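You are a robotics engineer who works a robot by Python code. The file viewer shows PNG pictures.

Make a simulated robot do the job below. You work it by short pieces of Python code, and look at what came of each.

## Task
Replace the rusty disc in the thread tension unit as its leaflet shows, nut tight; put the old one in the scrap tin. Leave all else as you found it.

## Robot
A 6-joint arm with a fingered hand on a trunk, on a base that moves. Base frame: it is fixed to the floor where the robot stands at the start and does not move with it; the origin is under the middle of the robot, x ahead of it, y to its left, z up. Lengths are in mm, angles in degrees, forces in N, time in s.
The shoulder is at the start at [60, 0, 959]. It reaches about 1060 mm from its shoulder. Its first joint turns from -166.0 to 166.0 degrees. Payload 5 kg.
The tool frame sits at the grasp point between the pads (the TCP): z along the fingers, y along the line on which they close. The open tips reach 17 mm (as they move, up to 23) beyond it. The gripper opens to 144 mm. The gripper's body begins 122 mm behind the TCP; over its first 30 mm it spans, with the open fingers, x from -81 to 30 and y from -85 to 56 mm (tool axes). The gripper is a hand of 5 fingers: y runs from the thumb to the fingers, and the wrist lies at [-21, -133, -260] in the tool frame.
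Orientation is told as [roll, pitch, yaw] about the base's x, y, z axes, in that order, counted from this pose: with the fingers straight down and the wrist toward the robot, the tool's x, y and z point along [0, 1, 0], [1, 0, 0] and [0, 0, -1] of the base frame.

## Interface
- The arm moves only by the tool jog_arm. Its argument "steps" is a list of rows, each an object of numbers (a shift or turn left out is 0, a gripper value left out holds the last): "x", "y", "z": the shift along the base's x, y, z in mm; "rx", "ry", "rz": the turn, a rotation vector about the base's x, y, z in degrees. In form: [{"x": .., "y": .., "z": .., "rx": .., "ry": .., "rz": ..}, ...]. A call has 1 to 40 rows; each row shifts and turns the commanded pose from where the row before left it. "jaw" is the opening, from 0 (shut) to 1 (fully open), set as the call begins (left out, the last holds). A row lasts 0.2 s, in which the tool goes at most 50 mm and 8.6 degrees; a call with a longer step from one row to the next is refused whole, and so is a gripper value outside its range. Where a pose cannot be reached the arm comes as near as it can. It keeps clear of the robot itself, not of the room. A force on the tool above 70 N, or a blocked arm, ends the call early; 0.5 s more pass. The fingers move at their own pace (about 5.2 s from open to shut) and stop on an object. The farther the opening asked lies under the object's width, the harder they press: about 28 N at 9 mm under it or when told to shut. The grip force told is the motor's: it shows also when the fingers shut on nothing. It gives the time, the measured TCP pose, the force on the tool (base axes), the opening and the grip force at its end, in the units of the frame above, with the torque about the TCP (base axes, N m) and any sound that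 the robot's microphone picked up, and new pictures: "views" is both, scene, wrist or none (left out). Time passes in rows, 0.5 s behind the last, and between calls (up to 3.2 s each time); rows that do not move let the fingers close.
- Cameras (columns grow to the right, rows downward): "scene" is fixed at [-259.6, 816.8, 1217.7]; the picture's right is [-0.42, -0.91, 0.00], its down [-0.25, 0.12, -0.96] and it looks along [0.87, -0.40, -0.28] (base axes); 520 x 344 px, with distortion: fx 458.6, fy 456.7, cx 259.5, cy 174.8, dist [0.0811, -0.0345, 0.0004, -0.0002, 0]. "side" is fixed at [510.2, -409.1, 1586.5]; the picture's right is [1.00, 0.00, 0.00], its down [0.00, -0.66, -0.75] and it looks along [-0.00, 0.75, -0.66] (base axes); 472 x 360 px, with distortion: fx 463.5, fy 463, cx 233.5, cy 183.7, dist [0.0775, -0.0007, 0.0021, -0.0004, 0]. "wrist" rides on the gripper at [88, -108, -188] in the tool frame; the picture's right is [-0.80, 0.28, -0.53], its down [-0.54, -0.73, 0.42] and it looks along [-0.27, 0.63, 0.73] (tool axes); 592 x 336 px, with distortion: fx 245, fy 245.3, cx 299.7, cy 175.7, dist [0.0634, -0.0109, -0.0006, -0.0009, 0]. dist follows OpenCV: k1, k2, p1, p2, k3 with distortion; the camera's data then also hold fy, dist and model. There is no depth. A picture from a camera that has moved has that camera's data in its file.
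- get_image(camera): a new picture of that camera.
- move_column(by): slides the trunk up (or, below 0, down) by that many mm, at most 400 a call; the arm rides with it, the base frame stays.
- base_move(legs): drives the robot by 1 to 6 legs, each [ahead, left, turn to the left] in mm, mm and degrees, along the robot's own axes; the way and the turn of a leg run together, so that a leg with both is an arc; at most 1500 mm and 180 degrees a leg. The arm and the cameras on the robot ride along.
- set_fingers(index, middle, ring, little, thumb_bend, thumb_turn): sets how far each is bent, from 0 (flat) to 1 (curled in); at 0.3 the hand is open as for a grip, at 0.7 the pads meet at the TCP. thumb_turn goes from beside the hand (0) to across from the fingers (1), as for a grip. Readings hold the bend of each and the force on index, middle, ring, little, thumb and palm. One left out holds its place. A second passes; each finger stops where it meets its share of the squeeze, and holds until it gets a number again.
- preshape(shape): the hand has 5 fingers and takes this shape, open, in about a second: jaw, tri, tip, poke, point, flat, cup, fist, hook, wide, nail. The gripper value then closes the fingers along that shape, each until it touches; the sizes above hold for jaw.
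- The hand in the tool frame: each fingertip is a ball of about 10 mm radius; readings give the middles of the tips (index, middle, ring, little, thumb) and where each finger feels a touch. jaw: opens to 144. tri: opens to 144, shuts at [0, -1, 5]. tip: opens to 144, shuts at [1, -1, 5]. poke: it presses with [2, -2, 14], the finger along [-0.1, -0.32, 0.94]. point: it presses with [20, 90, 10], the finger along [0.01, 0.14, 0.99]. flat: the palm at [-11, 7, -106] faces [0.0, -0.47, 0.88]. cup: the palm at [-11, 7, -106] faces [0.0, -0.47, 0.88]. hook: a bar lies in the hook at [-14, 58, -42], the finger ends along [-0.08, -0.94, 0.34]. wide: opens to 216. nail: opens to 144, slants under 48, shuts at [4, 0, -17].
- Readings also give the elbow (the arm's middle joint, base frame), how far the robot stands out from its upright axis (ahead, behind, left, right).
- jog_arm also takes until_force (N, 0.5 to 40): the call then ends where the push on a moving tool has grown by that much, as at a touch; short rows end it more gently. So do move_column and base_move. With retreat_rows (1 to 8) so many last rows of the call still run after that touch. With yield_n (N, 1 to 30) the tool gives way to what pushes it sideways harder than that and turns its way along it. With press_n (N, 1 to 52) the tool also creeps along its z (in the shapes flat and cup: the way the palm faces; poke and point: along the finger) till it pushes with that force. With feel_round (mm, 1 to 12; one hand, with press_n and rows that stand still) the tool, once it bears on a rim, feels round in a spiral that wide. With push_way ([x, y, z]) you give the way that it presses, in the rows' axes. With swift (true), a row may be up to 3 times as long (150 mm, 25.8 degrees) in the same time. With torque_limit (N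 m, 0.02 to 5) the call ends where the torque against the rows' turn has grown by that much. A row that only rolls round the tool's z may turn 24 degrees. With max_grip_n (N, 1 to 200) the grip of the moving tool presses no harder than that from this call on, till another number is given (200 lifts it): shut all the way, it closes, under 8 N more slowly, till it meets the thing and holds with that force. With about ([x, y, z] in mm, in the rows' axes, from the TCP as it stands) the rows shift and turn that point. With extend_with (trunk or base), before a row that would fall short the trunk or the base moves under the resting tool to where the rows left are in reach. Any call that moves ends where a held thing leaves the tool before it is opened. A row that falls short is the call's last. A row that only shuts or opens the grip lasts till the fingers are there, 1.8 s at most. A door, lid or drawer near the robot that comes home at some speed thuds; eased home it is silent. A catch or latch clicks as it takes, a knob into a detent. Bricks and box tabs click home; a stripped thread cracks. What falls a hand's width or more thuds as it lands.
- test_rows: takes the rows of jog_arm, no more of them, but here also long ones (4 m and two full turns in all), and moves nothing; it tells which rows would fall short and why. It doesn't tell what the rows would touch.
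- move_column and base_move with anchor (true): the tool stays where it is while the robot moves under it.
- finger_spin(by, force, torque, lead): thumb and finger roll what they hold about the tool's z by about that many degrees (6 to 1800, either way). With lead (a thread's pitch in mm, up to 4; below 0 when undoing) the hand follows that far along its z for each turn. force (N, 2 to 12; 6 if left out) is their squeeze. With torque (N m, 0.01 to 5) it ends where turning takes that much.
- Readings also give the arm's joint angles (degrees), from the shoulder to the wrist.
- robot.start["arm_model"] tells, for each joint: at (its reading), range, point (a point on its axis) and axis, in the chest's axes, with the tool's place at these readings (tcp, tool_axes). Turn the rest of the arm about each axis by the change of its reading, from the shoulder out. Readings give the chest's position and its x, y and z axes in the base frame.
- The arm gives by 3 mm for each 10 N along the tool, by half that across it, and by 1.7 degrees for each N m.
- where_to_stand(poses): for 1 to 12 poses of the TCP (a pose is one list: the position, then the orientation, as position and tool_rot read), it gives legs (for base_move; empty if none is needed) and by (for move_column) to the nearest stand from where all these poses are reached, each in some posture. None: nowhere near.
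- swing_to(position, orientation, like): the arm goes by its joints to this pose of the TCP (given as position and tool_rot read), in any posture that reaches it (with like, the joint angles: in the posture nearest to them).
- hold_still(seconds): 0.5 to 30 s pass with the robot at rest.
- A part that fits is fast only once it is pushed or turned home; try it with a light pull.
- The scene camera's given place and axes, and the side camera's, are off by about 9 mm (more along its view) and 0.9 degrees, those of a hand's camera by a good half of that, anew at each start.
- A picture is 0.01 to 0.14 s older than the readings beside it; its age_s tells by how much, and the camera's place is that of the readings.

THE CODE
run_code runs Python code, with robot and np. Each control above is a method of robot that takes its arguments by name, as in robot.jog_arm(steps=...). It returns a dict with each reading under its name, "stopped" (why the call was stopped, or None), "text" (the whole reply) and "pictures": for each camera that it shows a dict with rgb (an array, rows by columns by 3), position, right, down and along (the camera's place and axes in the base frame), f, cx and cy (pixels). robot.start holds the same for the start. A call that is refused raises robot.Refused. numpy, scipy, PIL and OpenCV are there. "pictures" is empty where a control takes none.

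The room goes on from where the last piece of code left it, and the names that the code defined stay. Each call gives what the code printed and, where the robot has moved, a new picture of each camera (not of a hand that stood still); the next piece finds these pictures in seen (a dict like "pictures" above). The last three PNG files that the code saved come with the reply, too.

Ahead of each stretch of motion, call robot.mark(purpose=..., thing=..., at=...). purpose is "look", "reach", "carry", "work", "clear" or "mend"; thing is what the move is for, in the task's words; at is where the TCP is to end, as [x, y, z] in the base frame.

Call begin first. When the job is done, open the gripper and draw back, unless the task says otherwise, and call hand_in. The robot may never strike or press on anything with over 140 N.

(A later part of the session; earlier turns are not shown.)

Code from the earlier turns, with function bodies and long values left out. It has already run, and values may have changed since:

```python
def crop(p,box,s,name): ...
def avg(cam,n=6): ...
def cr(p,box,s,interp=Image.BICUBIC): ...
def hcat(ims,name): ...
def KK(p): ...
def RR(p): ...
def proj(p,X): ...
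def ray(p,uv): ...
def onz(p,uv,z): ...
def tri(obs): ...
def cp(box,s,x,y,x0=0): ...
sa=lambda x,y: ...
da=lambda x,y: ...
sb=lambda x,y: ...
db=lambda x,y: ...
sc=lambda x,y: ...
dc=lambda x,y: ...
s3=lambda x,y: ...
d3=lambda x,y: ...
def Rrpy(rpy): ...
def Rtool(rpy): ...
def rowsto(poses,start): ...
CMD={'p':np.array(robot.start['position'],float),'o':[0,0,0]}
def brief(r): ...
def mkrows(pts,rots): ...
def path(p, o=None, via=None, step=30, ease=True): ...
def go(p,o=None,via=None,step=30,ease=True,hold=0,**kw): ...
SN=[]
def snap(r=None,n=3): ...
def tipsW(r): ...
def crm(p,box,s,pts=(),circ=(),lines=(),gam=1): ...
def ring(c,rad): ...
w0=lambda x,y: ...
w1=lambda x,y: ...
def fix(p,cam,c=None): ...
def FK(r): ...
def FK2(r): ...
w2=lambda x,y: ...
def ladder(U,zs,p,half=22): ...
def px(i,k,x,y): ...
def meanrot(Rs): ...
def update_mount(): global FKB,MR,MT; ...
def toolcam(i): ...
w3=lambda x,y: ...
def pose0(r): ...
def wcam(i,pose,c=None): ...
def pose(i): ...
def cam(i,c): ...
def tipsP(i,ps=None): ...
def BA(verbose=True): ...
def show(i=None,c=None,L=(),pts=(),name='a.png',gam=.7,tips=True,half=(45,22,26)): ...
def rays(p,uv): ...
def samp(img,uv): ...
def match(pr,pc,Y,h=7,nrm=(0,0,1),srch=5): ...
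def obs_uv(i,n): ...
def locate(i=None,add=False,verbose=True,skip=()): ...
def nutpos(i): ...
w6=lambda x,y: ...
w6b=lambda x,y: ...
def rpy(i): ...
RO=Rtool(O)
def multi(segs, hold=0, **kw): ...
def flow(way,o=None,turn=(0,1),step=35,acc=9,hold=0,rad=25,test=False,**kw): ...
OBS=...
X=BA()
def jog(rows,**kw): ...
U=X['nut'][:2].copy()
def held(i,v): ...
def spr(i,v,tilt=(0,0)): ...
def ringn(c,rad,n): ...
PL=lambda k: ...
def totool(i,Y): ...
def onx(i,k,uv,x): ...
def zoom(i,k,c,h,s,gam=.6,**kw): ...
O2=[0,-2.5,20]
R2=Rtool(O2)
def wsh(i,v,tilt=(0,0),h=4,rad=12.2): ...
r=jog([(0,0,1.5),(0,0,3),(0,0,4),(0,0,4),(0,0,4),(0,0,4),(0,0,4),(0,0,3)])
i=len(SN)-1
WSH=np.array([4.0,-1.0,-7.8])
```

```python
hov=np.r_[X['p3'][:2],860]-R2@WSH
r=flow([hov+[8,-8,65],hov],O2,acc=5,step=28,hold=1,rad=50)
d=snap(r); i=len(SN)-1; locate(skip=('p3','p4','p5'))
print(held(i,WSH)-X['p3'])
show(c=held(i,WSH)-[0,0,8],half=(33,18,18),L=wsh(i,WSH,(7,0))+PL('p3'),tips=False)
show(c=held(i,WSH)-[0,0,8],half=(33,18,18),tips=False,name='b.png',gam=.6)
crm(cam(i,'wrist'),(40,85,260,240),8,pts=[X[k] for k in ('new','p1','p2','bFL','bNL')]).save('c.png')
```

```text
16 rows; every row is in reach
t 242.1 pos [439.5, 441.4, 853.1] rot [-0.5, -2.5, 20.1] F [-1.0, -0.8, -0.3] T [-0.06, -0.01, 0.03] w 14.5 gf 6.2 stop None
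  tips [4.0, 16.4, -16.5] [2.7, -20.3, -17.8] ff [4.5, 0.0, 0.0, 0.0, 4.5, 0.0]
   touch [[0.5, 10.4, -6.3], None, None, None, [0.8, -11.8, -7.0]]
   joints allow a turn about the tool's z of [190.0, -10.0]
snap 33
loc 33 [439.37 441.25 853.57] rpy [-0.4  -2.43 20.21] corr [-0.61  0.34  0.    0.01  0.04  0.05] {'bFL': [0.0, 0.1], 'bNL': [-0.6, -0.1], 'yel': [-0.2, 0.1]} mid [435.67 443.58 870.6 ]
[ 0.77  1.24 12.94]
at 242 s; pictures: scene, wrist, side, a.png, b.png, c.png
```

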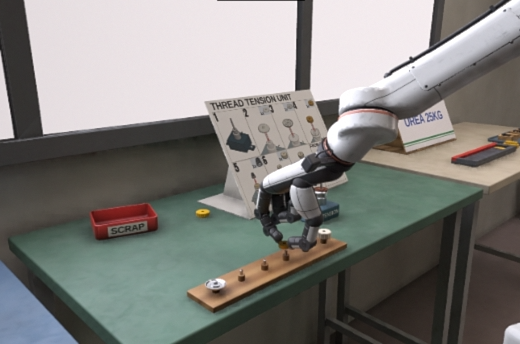

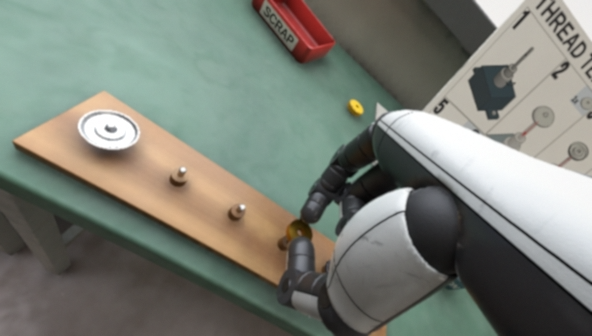

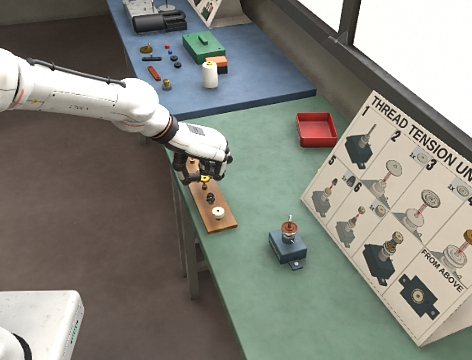

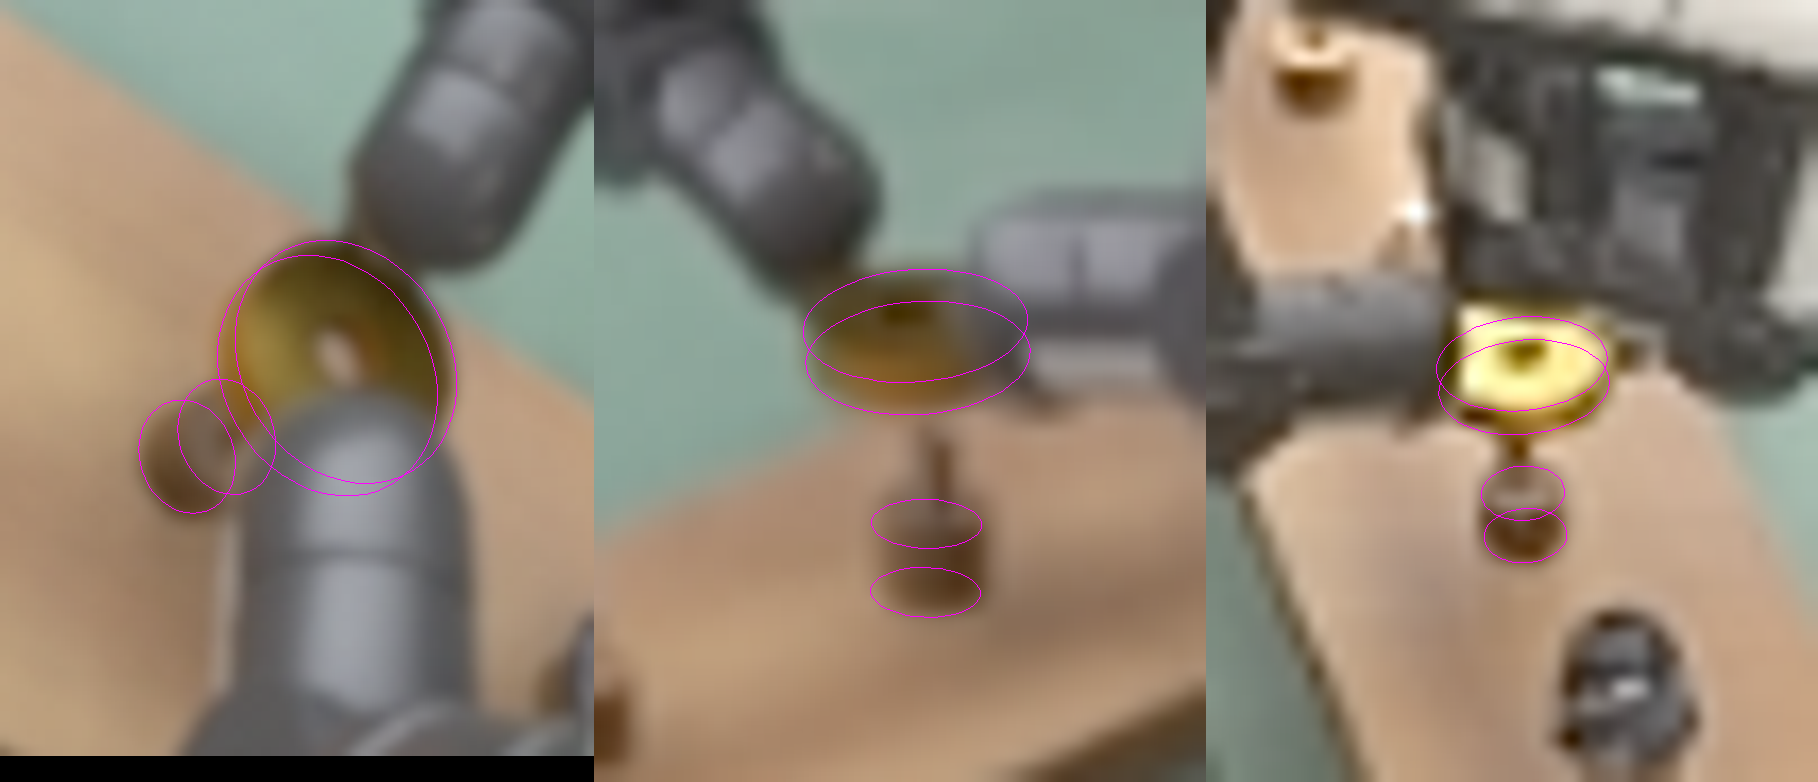

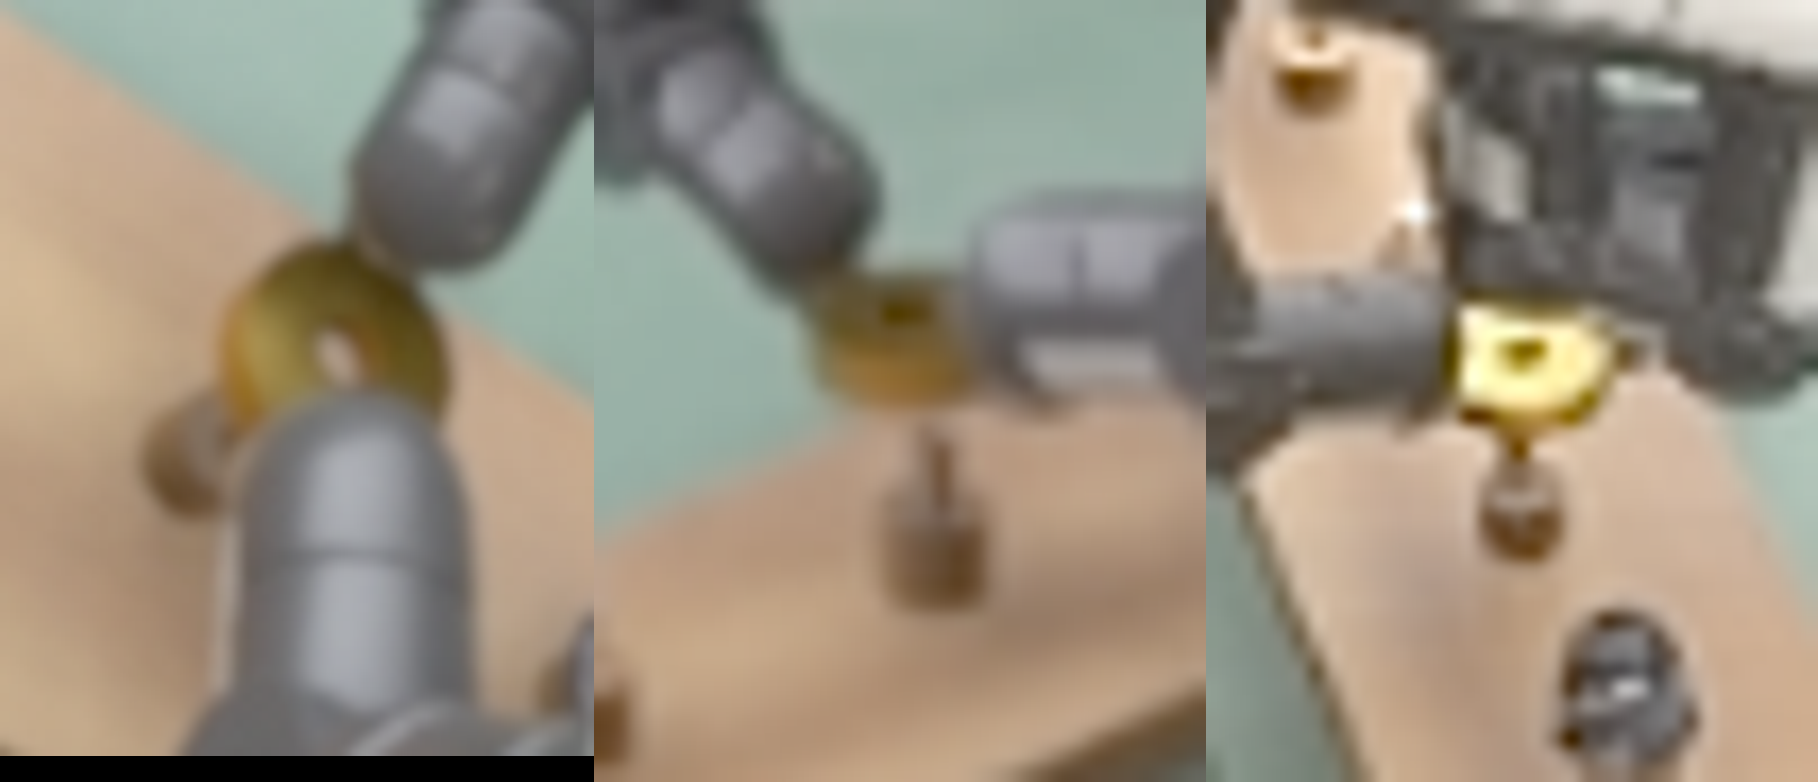

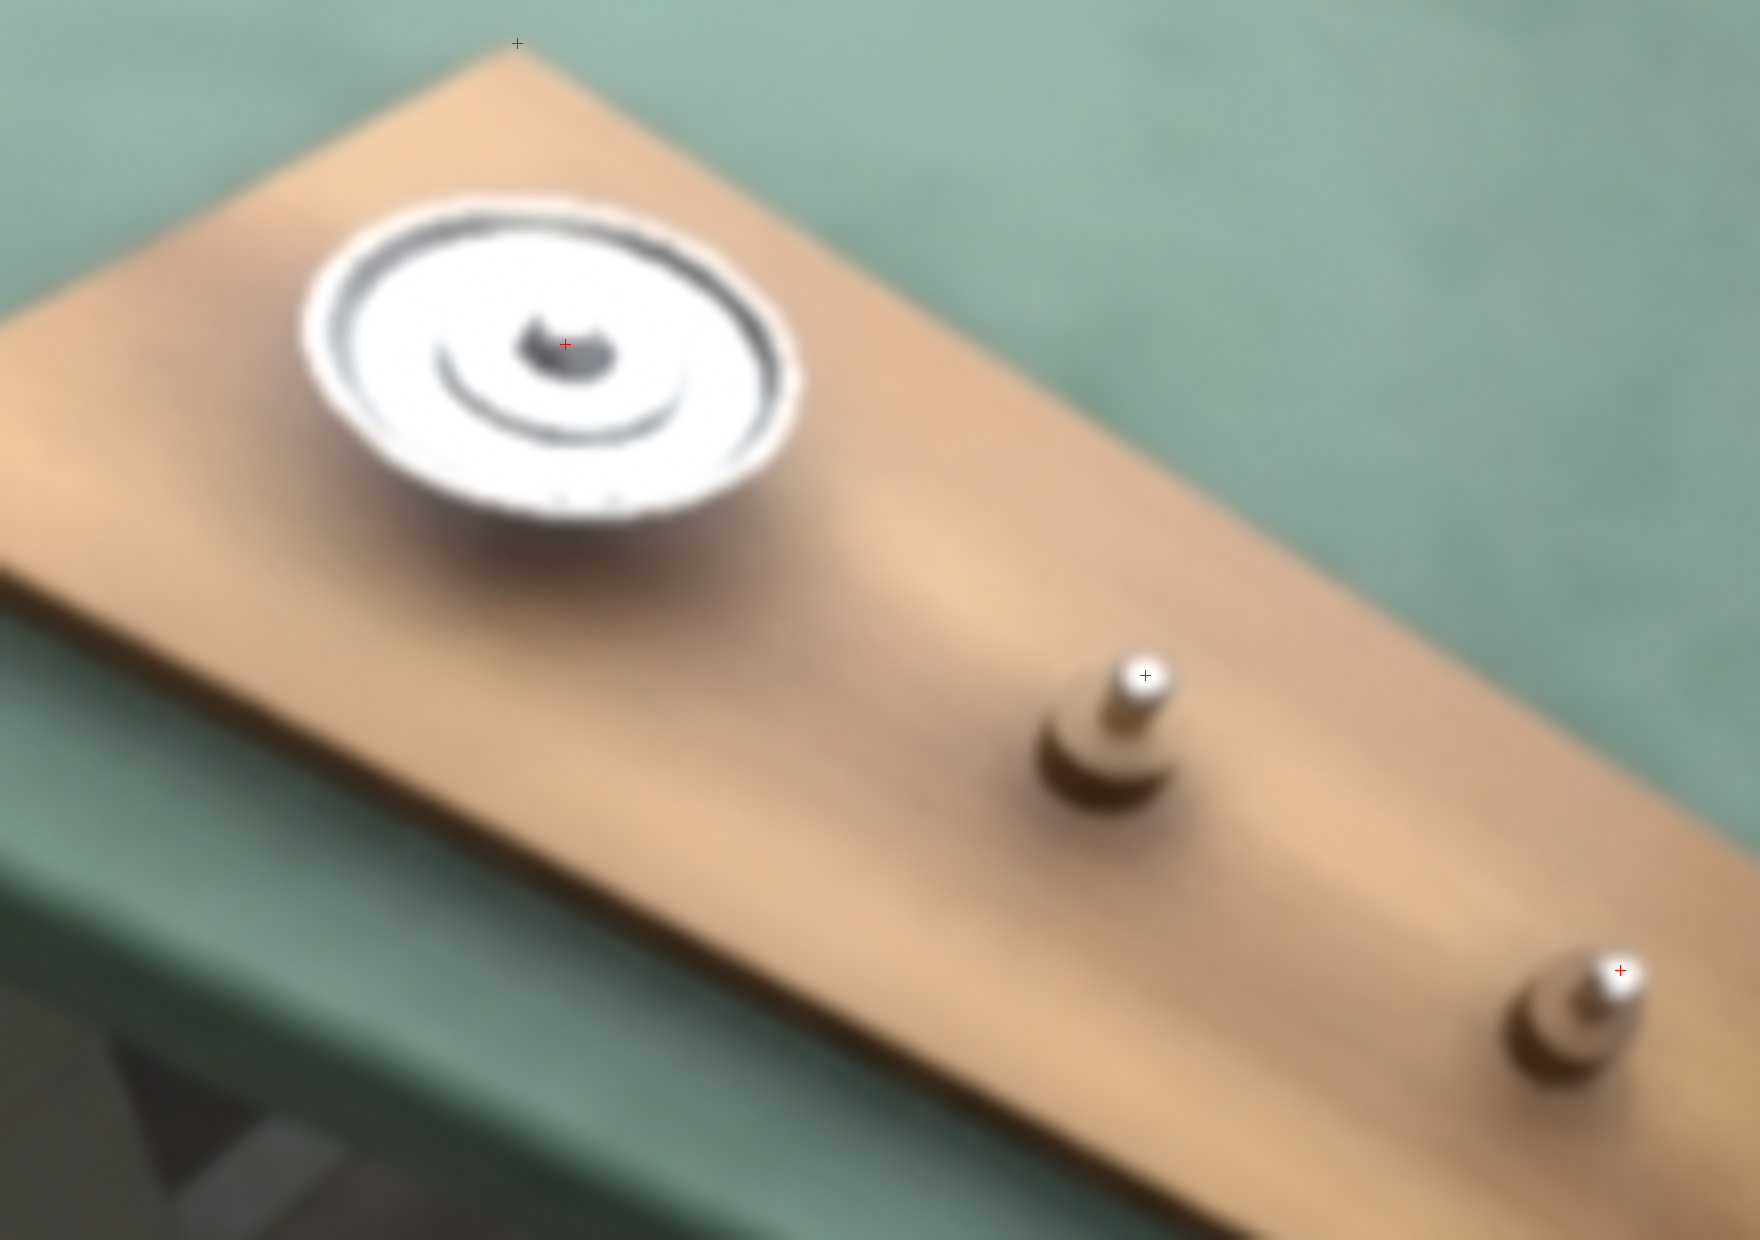

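```python
i=33
w33=lambda x,y:cp((40,85),8,x,y)
OBS+=[(33,'wrist','p1',w33(1144,677),.3),(33,'wrist','p2',w33(1620,974),.3),(33,'wrist','bFL',w33(514,38),.5)]
for n,j in (('yel',8),('bNL',1)):
    m=match(cam(j,'wrist'),cam(33,'wrist'),X[n]); OBS.append((33,'wrist',n,m[0],.5))
X=BA(False); U=X['nut'][:2].copy(); print(U,X['p3'],pose(33)[0])
Y=tri([(cam(i,'wrist'),px(i,'wrist',345,354)),(cam(i,'scene'),px(i,'scene',908,317)),(cam(i,'side'),px(i,'side',1525,353))]); print(Y,Y[0]-X['p3'],totool(i,Y[0]))
WSH=totool(i,Y[0])
show(c=held(i,WSH)-[0,0,8],half=(33,18,18),L=wsh(i,WSH,(7,0),rad=12)+PL('p3'),tips=False)
```

```text
[622.73 253.03] [436.01 443.23 848.4 ] [439.75 441.21 853.45]
(array([436.9 , 445.41, 862.28]), [array([ 0.4, -0.5]), array([-0. ,  0.1]), array([-0.2,  0.1])]) [ 0.89  2.19 13.88] [ 4.85 -0.85 -8.92]
at 242 s; pictures: a.png
```

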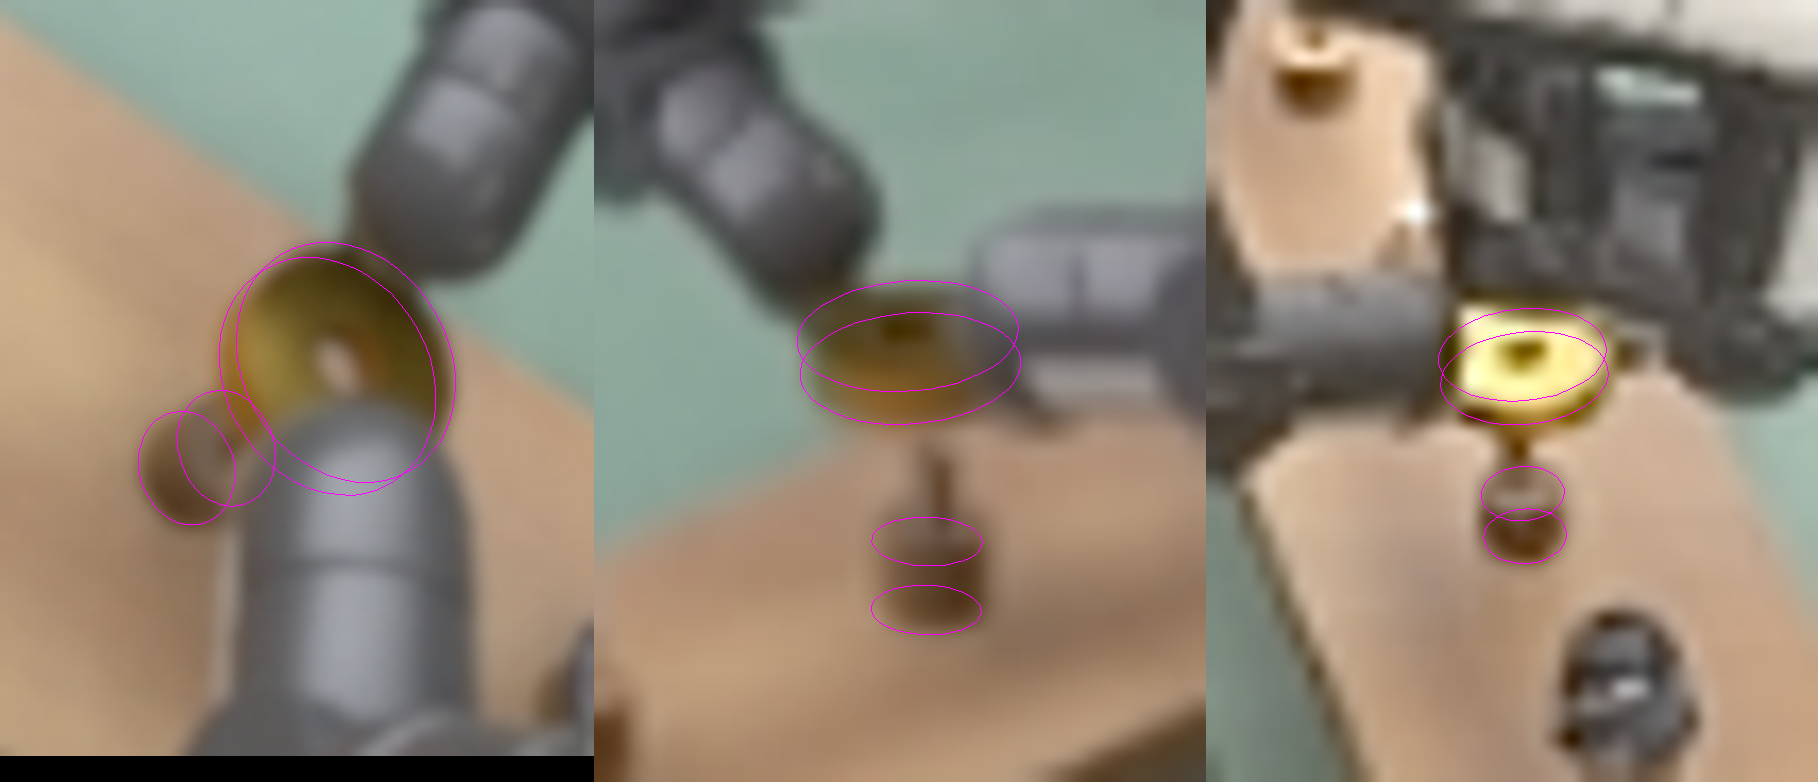

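```python
LM=['p1','p2','p3','p4','p5','bFR','bNR','bFL','bNL','yel','leafBL','scr']
robot.mark(purpose='carry',thing='brass washer, onto a free peg',at=[438.8,439.5,834])
r=jog([(-.5,-.8,-3),(-.4,-.7,-3.5),(0,0,0)])
d=snap(r); i=len(SN)-1; locate(skip=('p3','p4','p5','bNR','bFR'))
WB=WSH+[-0.5,0,4]
e=held(i,WB)-X['p3']; print('bottom off',e)
show(c=held(i,WSH)-[0,0,8],half=(33,18,18),L=wsh(i,WSH,(7,0),rad=12)+PL('p3'),tips=False)
```

```text
t 243.0 pos [436.6, 438.1, 847.8] rot [-0.4, -2.5, 20.1] F [0.5, -0.2, -0.5] T [-0.03, 0.02, -0.01] w 14.5 gf 6.4 stop None
  tips [4.0, 16.4, -16.5] [2.7, -20.3, -17.8] ff [4.6, 0.0, 0.1, 0.1, 4.5, 0.0]
   touch [[0.9, 10.5, -6.8], None, None, None, [1.9, -12.1, -7.6]]
   joints allow a turn about the tool's z of [190.0, -10.0]
snap 34
loc 34 [437.49 438.91 847.16] rpy [-0.35 -2.47 20.17] corr [ 0.21  0.69  0.02  0.04 -0.01  0.  ] {'p1': [-0.0, -0.1], 'p2': [-0.0, 0.2], 'bFL': [-0.0, 0.0], 'bNL': [0.1, -0.1], 'yel': [-0.1, -0.1]} mid [433.78 441.23 864.19]
bottom off [-1.02 -0.56  3.61]
at 243 s; pictures: scene, wrist, side, a.png
```

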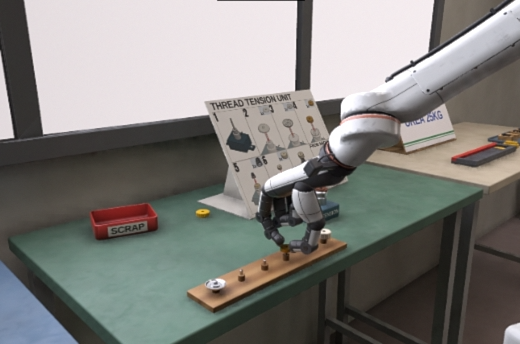

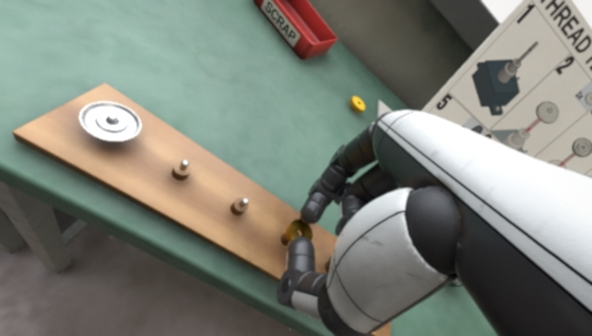

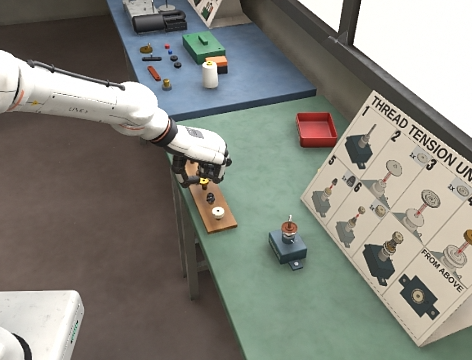

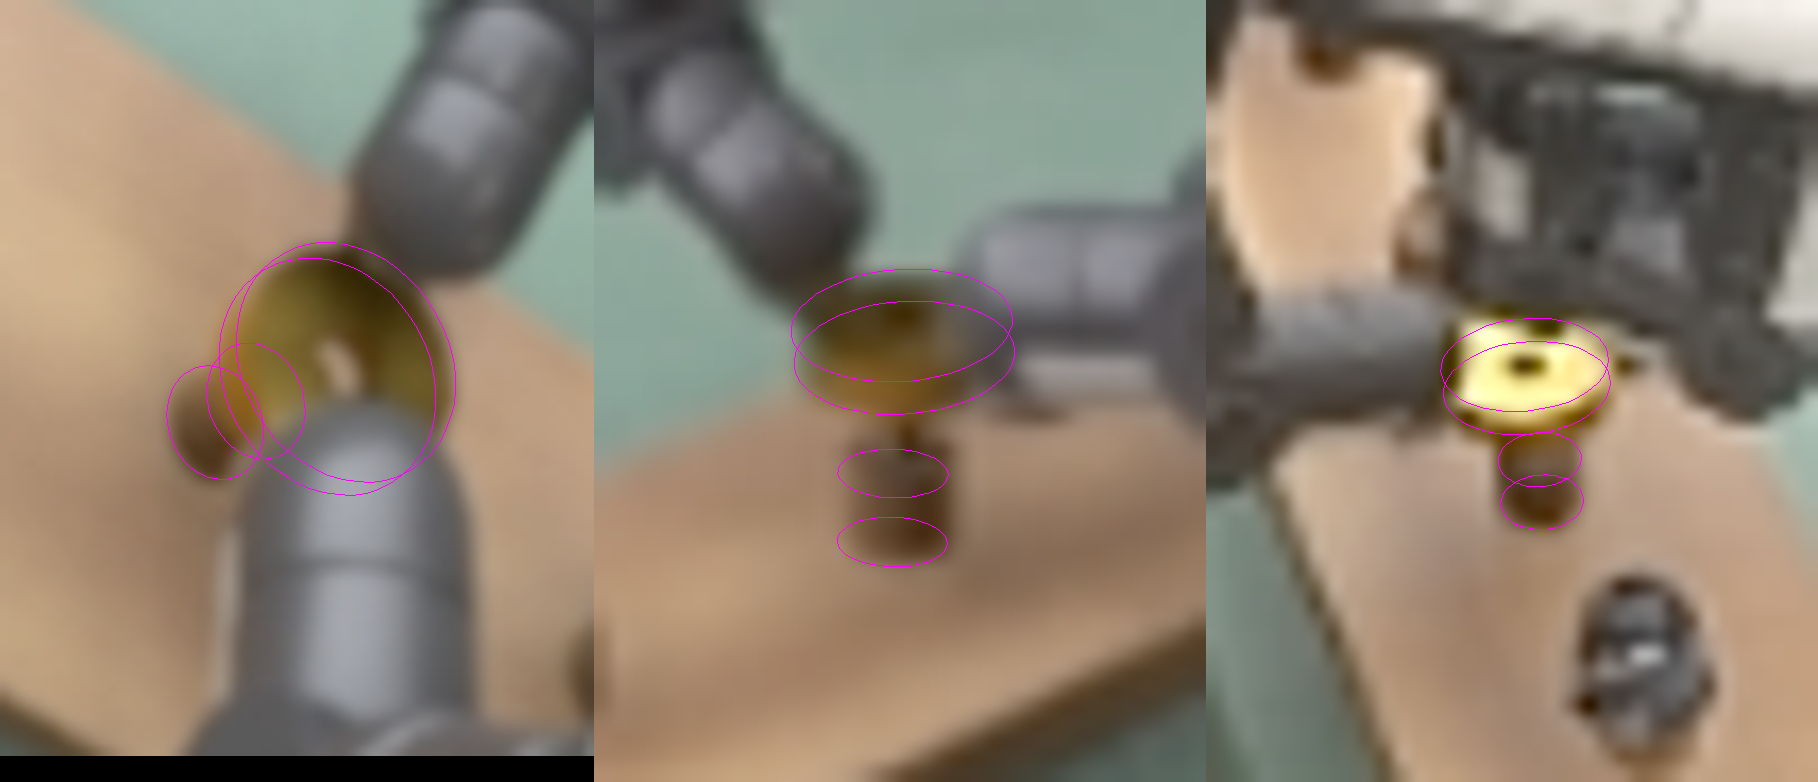

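```python
r=jog([(.8,.3,-1)]+[(0,0,-1.2)]*11,until_force=1.5)
d=snap(r); i=len(SN)-1; locate(skip=('p3','p4','p5','bNR','bFR'))
e=held(i,WB)-X['p3']; print('bottom off',e)
show(c=held(i,WSH)-[0,0,3],half=(33,18,18),L=wsh(i,WSH,(7,0),rad=12),tips=False)
show(c=held(i,WSH)-[0,0,3],half=(33,18,18),tips=False,name='b.png',gam=.6)
```

```text
t 245.7 pos [437.8, 437.5, 837.1] rot [-0.4, -2.5, 20.1] F [-0.6, 0.1, 0.1] T [0.03, -0.03, 0.0] w 15.2 gf 6.0 stop stopped in row 11: the force on the tool changed by as much as was asked; the commanded pose now lies on the row's line, as far along as the tool got
  tips [4.0, 16.4, -16.5] [3.4, -19.8, -17.3] ff [5.1, 0.1, 0.0, 0.0, 5.1, 0.0]
   touch [[6.0, 10.7, -6.7], None, None, None, [1.6, -12.2, -7.0]]
   joints allow a turn about the tool's z of [190.0, -10.0]
   stopped in row 11 the force on the tool changed by as much as was asked; the commanded pose now lies on the row's line, as far along as the tool got
snap 35
loc 35 [438.21 438.58 836.81] rpy [-0.38 -2.46 20.17] corr [-0.11  0.52 -0.06 -0.03 -0.    0.01] {'p1': [-0.1, -0.1], 'p2': [0.0, 0.1], 'bFL': [0.0, 0.0], 'yel': [-0.0, -0.0]} mid [434.63 441.32 853.59]
bottom off [-0.3  -0.89 -6.75]
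at 246 s; pictures: scene, wrist, side, a.png, b.png
```

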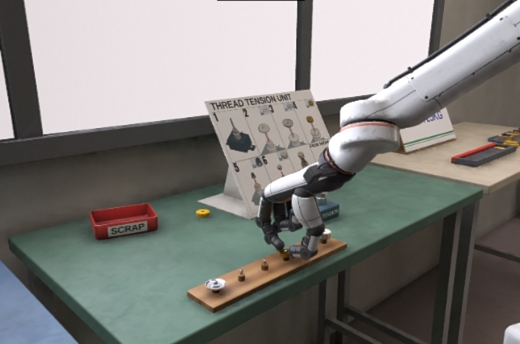

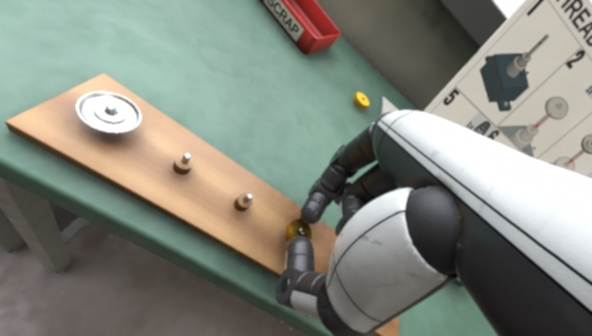

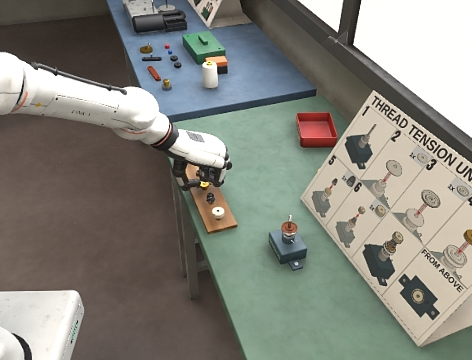

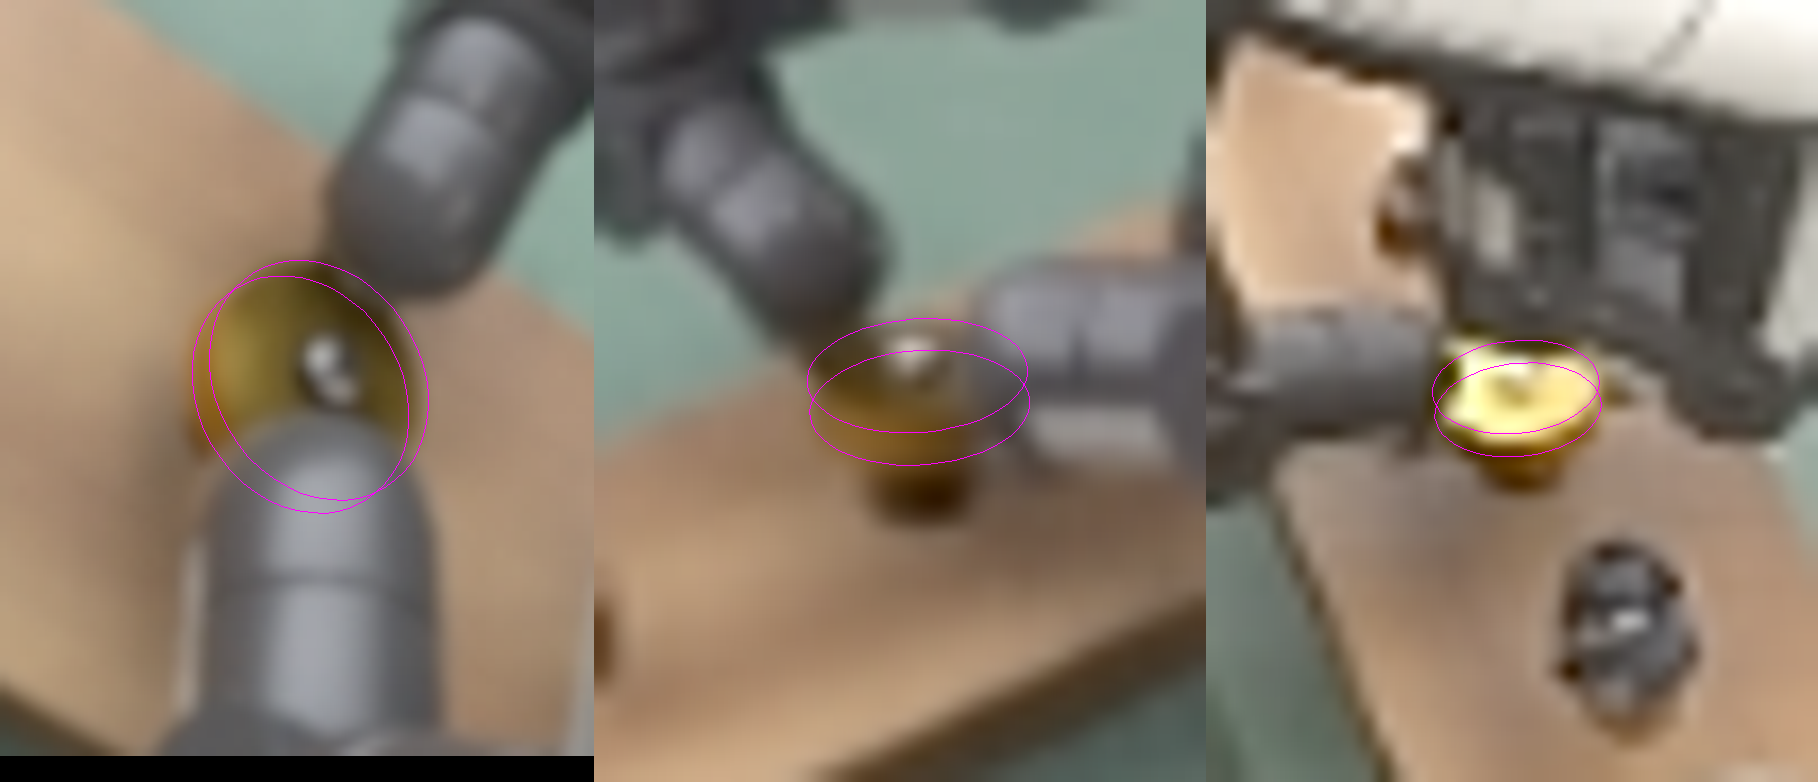

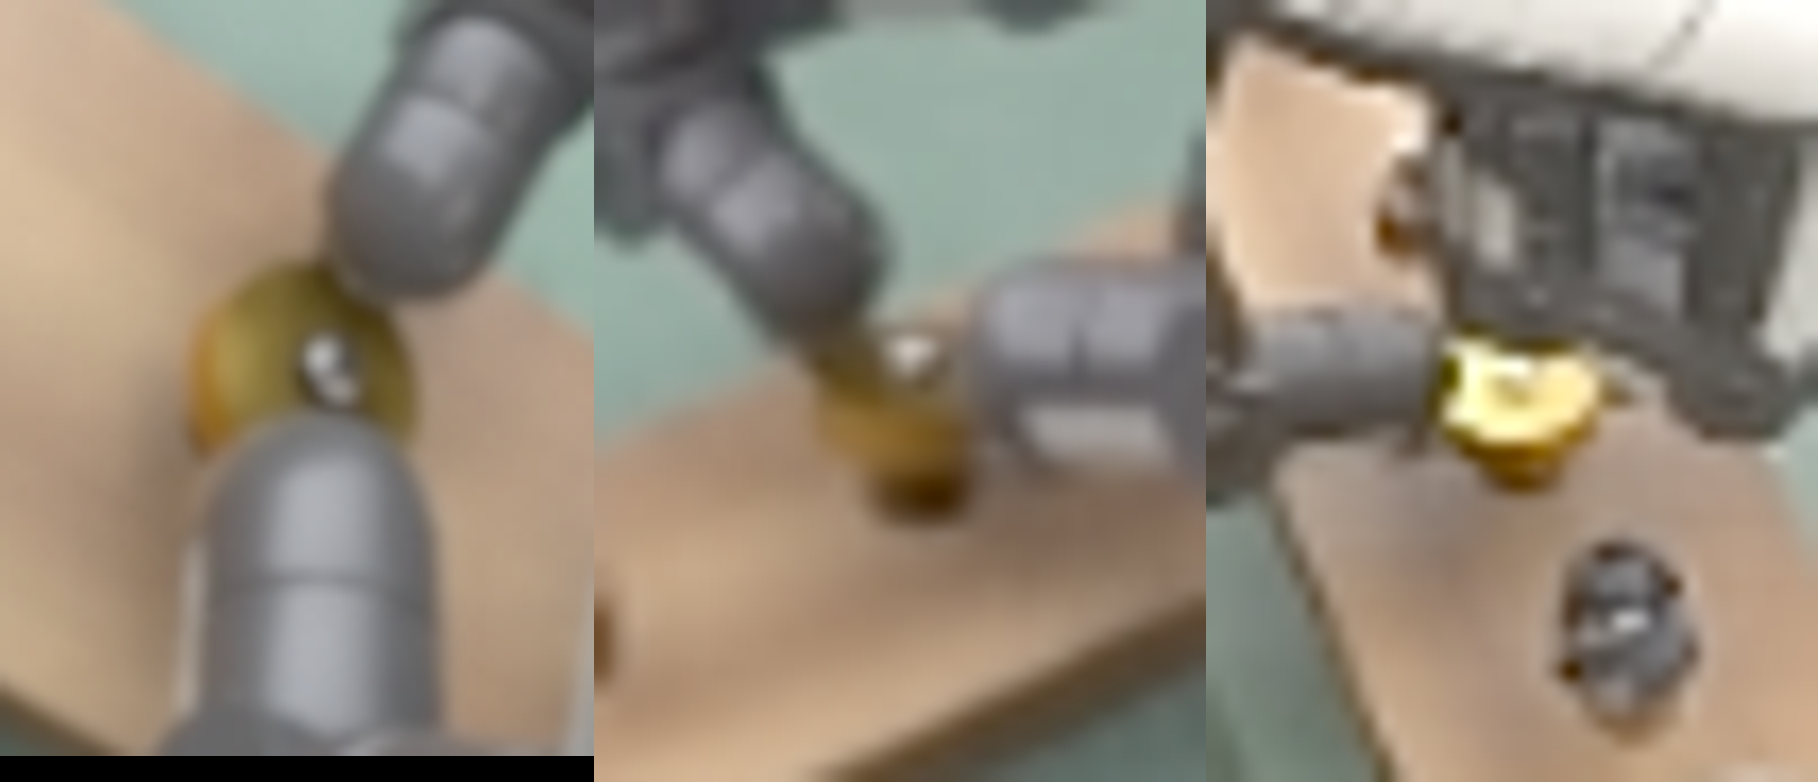

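```python
WSHPOSE=pose(35)[0].copy()
robot.mark(purpose='clear',thing='brass washer on its peg',at=(WSHPOSE+[0,0,25]).tolist())
r=jog([(0,0,0)],jaw=0.24)
DG=np.array([3.0,-1.0,-10.3])   # where the rim's top is to lie in the tool
grip=np.r_[U,888.8]-R2@DG; hov=grip+[0,0,12]
robot.mark(purpose='reach',thing='rusty disc',at=grip.tolist())
c=CMD['p']=WSHPOSE.copy()
r=flow([c+[0,0,55],hov+[-4,4,68],hov],O2,acc=7,hold=1,rad=35,jaw=0.26)
d=snap(r); i=len(SN)-1; locate(skip=('p3','p4','p5'))
print(totool(i,np.r_[U,888.8]))
L=[ring(np.r_[U,z],rr) for z,rr in [(888.8,16),(881,16)]]
show(c=np.r_[U,890],tips=False,half=(33,20,20),L=L)
show(c=np.r_[U,890],tips=False,half=(33,20,20),name='b.png')
hcat([crm(cam(i,'scene'),(272,240,300,268),22,gam=.7,lines=ladder(X['p3'][:2],range(830,865,5),cam(0,'scene'),15)),crm(cam(i,'side'),(191,172,217,199),22,gam=.8,lines=ladder(X['p3'][:2],range(830,865,5),cam(0,'side'),15)),crm(cam(i,'scene'),(199,272,232,300),20,gam=.9,lines=ladder(X['new'][:2],range(830,865,5),cam(0,'scene'),17))],'c.png')
```

```text
t 247.4 pos [437.8, 437.6, 837.2] rot [-0.4, -2.5, 20.1] F [-0.3, 0.3, 0.1] T [-0.01, 0.03, 0.02] w 34.7 gf 0.1 stop None
  tips [2.8, 28.2, -17.2] [3.3, -29.4, -17.6] ff [0.1, 0.0, 0.1, 0.0, 0.0, 0.1]
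   mean force [-0.13, -0.24, -0.1]
   joints allow a turn about the tool's z of [190.0, -10.0]
15 rows; every row is in reach
t 250.8 pos [626.0, 250.0, 889.6] rot [-0.4, -2.3, 20.3] F [-0.8, 0.2, 0.0] T [0.01, 0.02, -0.01] w 35.8 gf 0.1 stop None
  tips [2.7, 28.7, -16.0] [1.6, -30.3, -16.8] ff [0.1, 0.1, 0.1, 0.0, 0.1, 0.1]
   joints allow a turn about the tool's z of [0.0, 0.0]
snap 36
loc 36 [626.53 250.61 889.26] rpy [-0.32 -2.32 20.19] corr [-0.03  0.85 -0.15  0.04  0.   -0.04] {'bFR': [-0.0, -0.3], 'yel': [-0.1, -0.1], 'leafBL': [0.1, 0.2], 'scr': [-0.1, 0.2]} mid [624.38 252.2  905.6 ]
[ 3.59 -2.74  0.33]
at 251 s; pictures: scene, wrist, side, a.png, b.png, c.png
```

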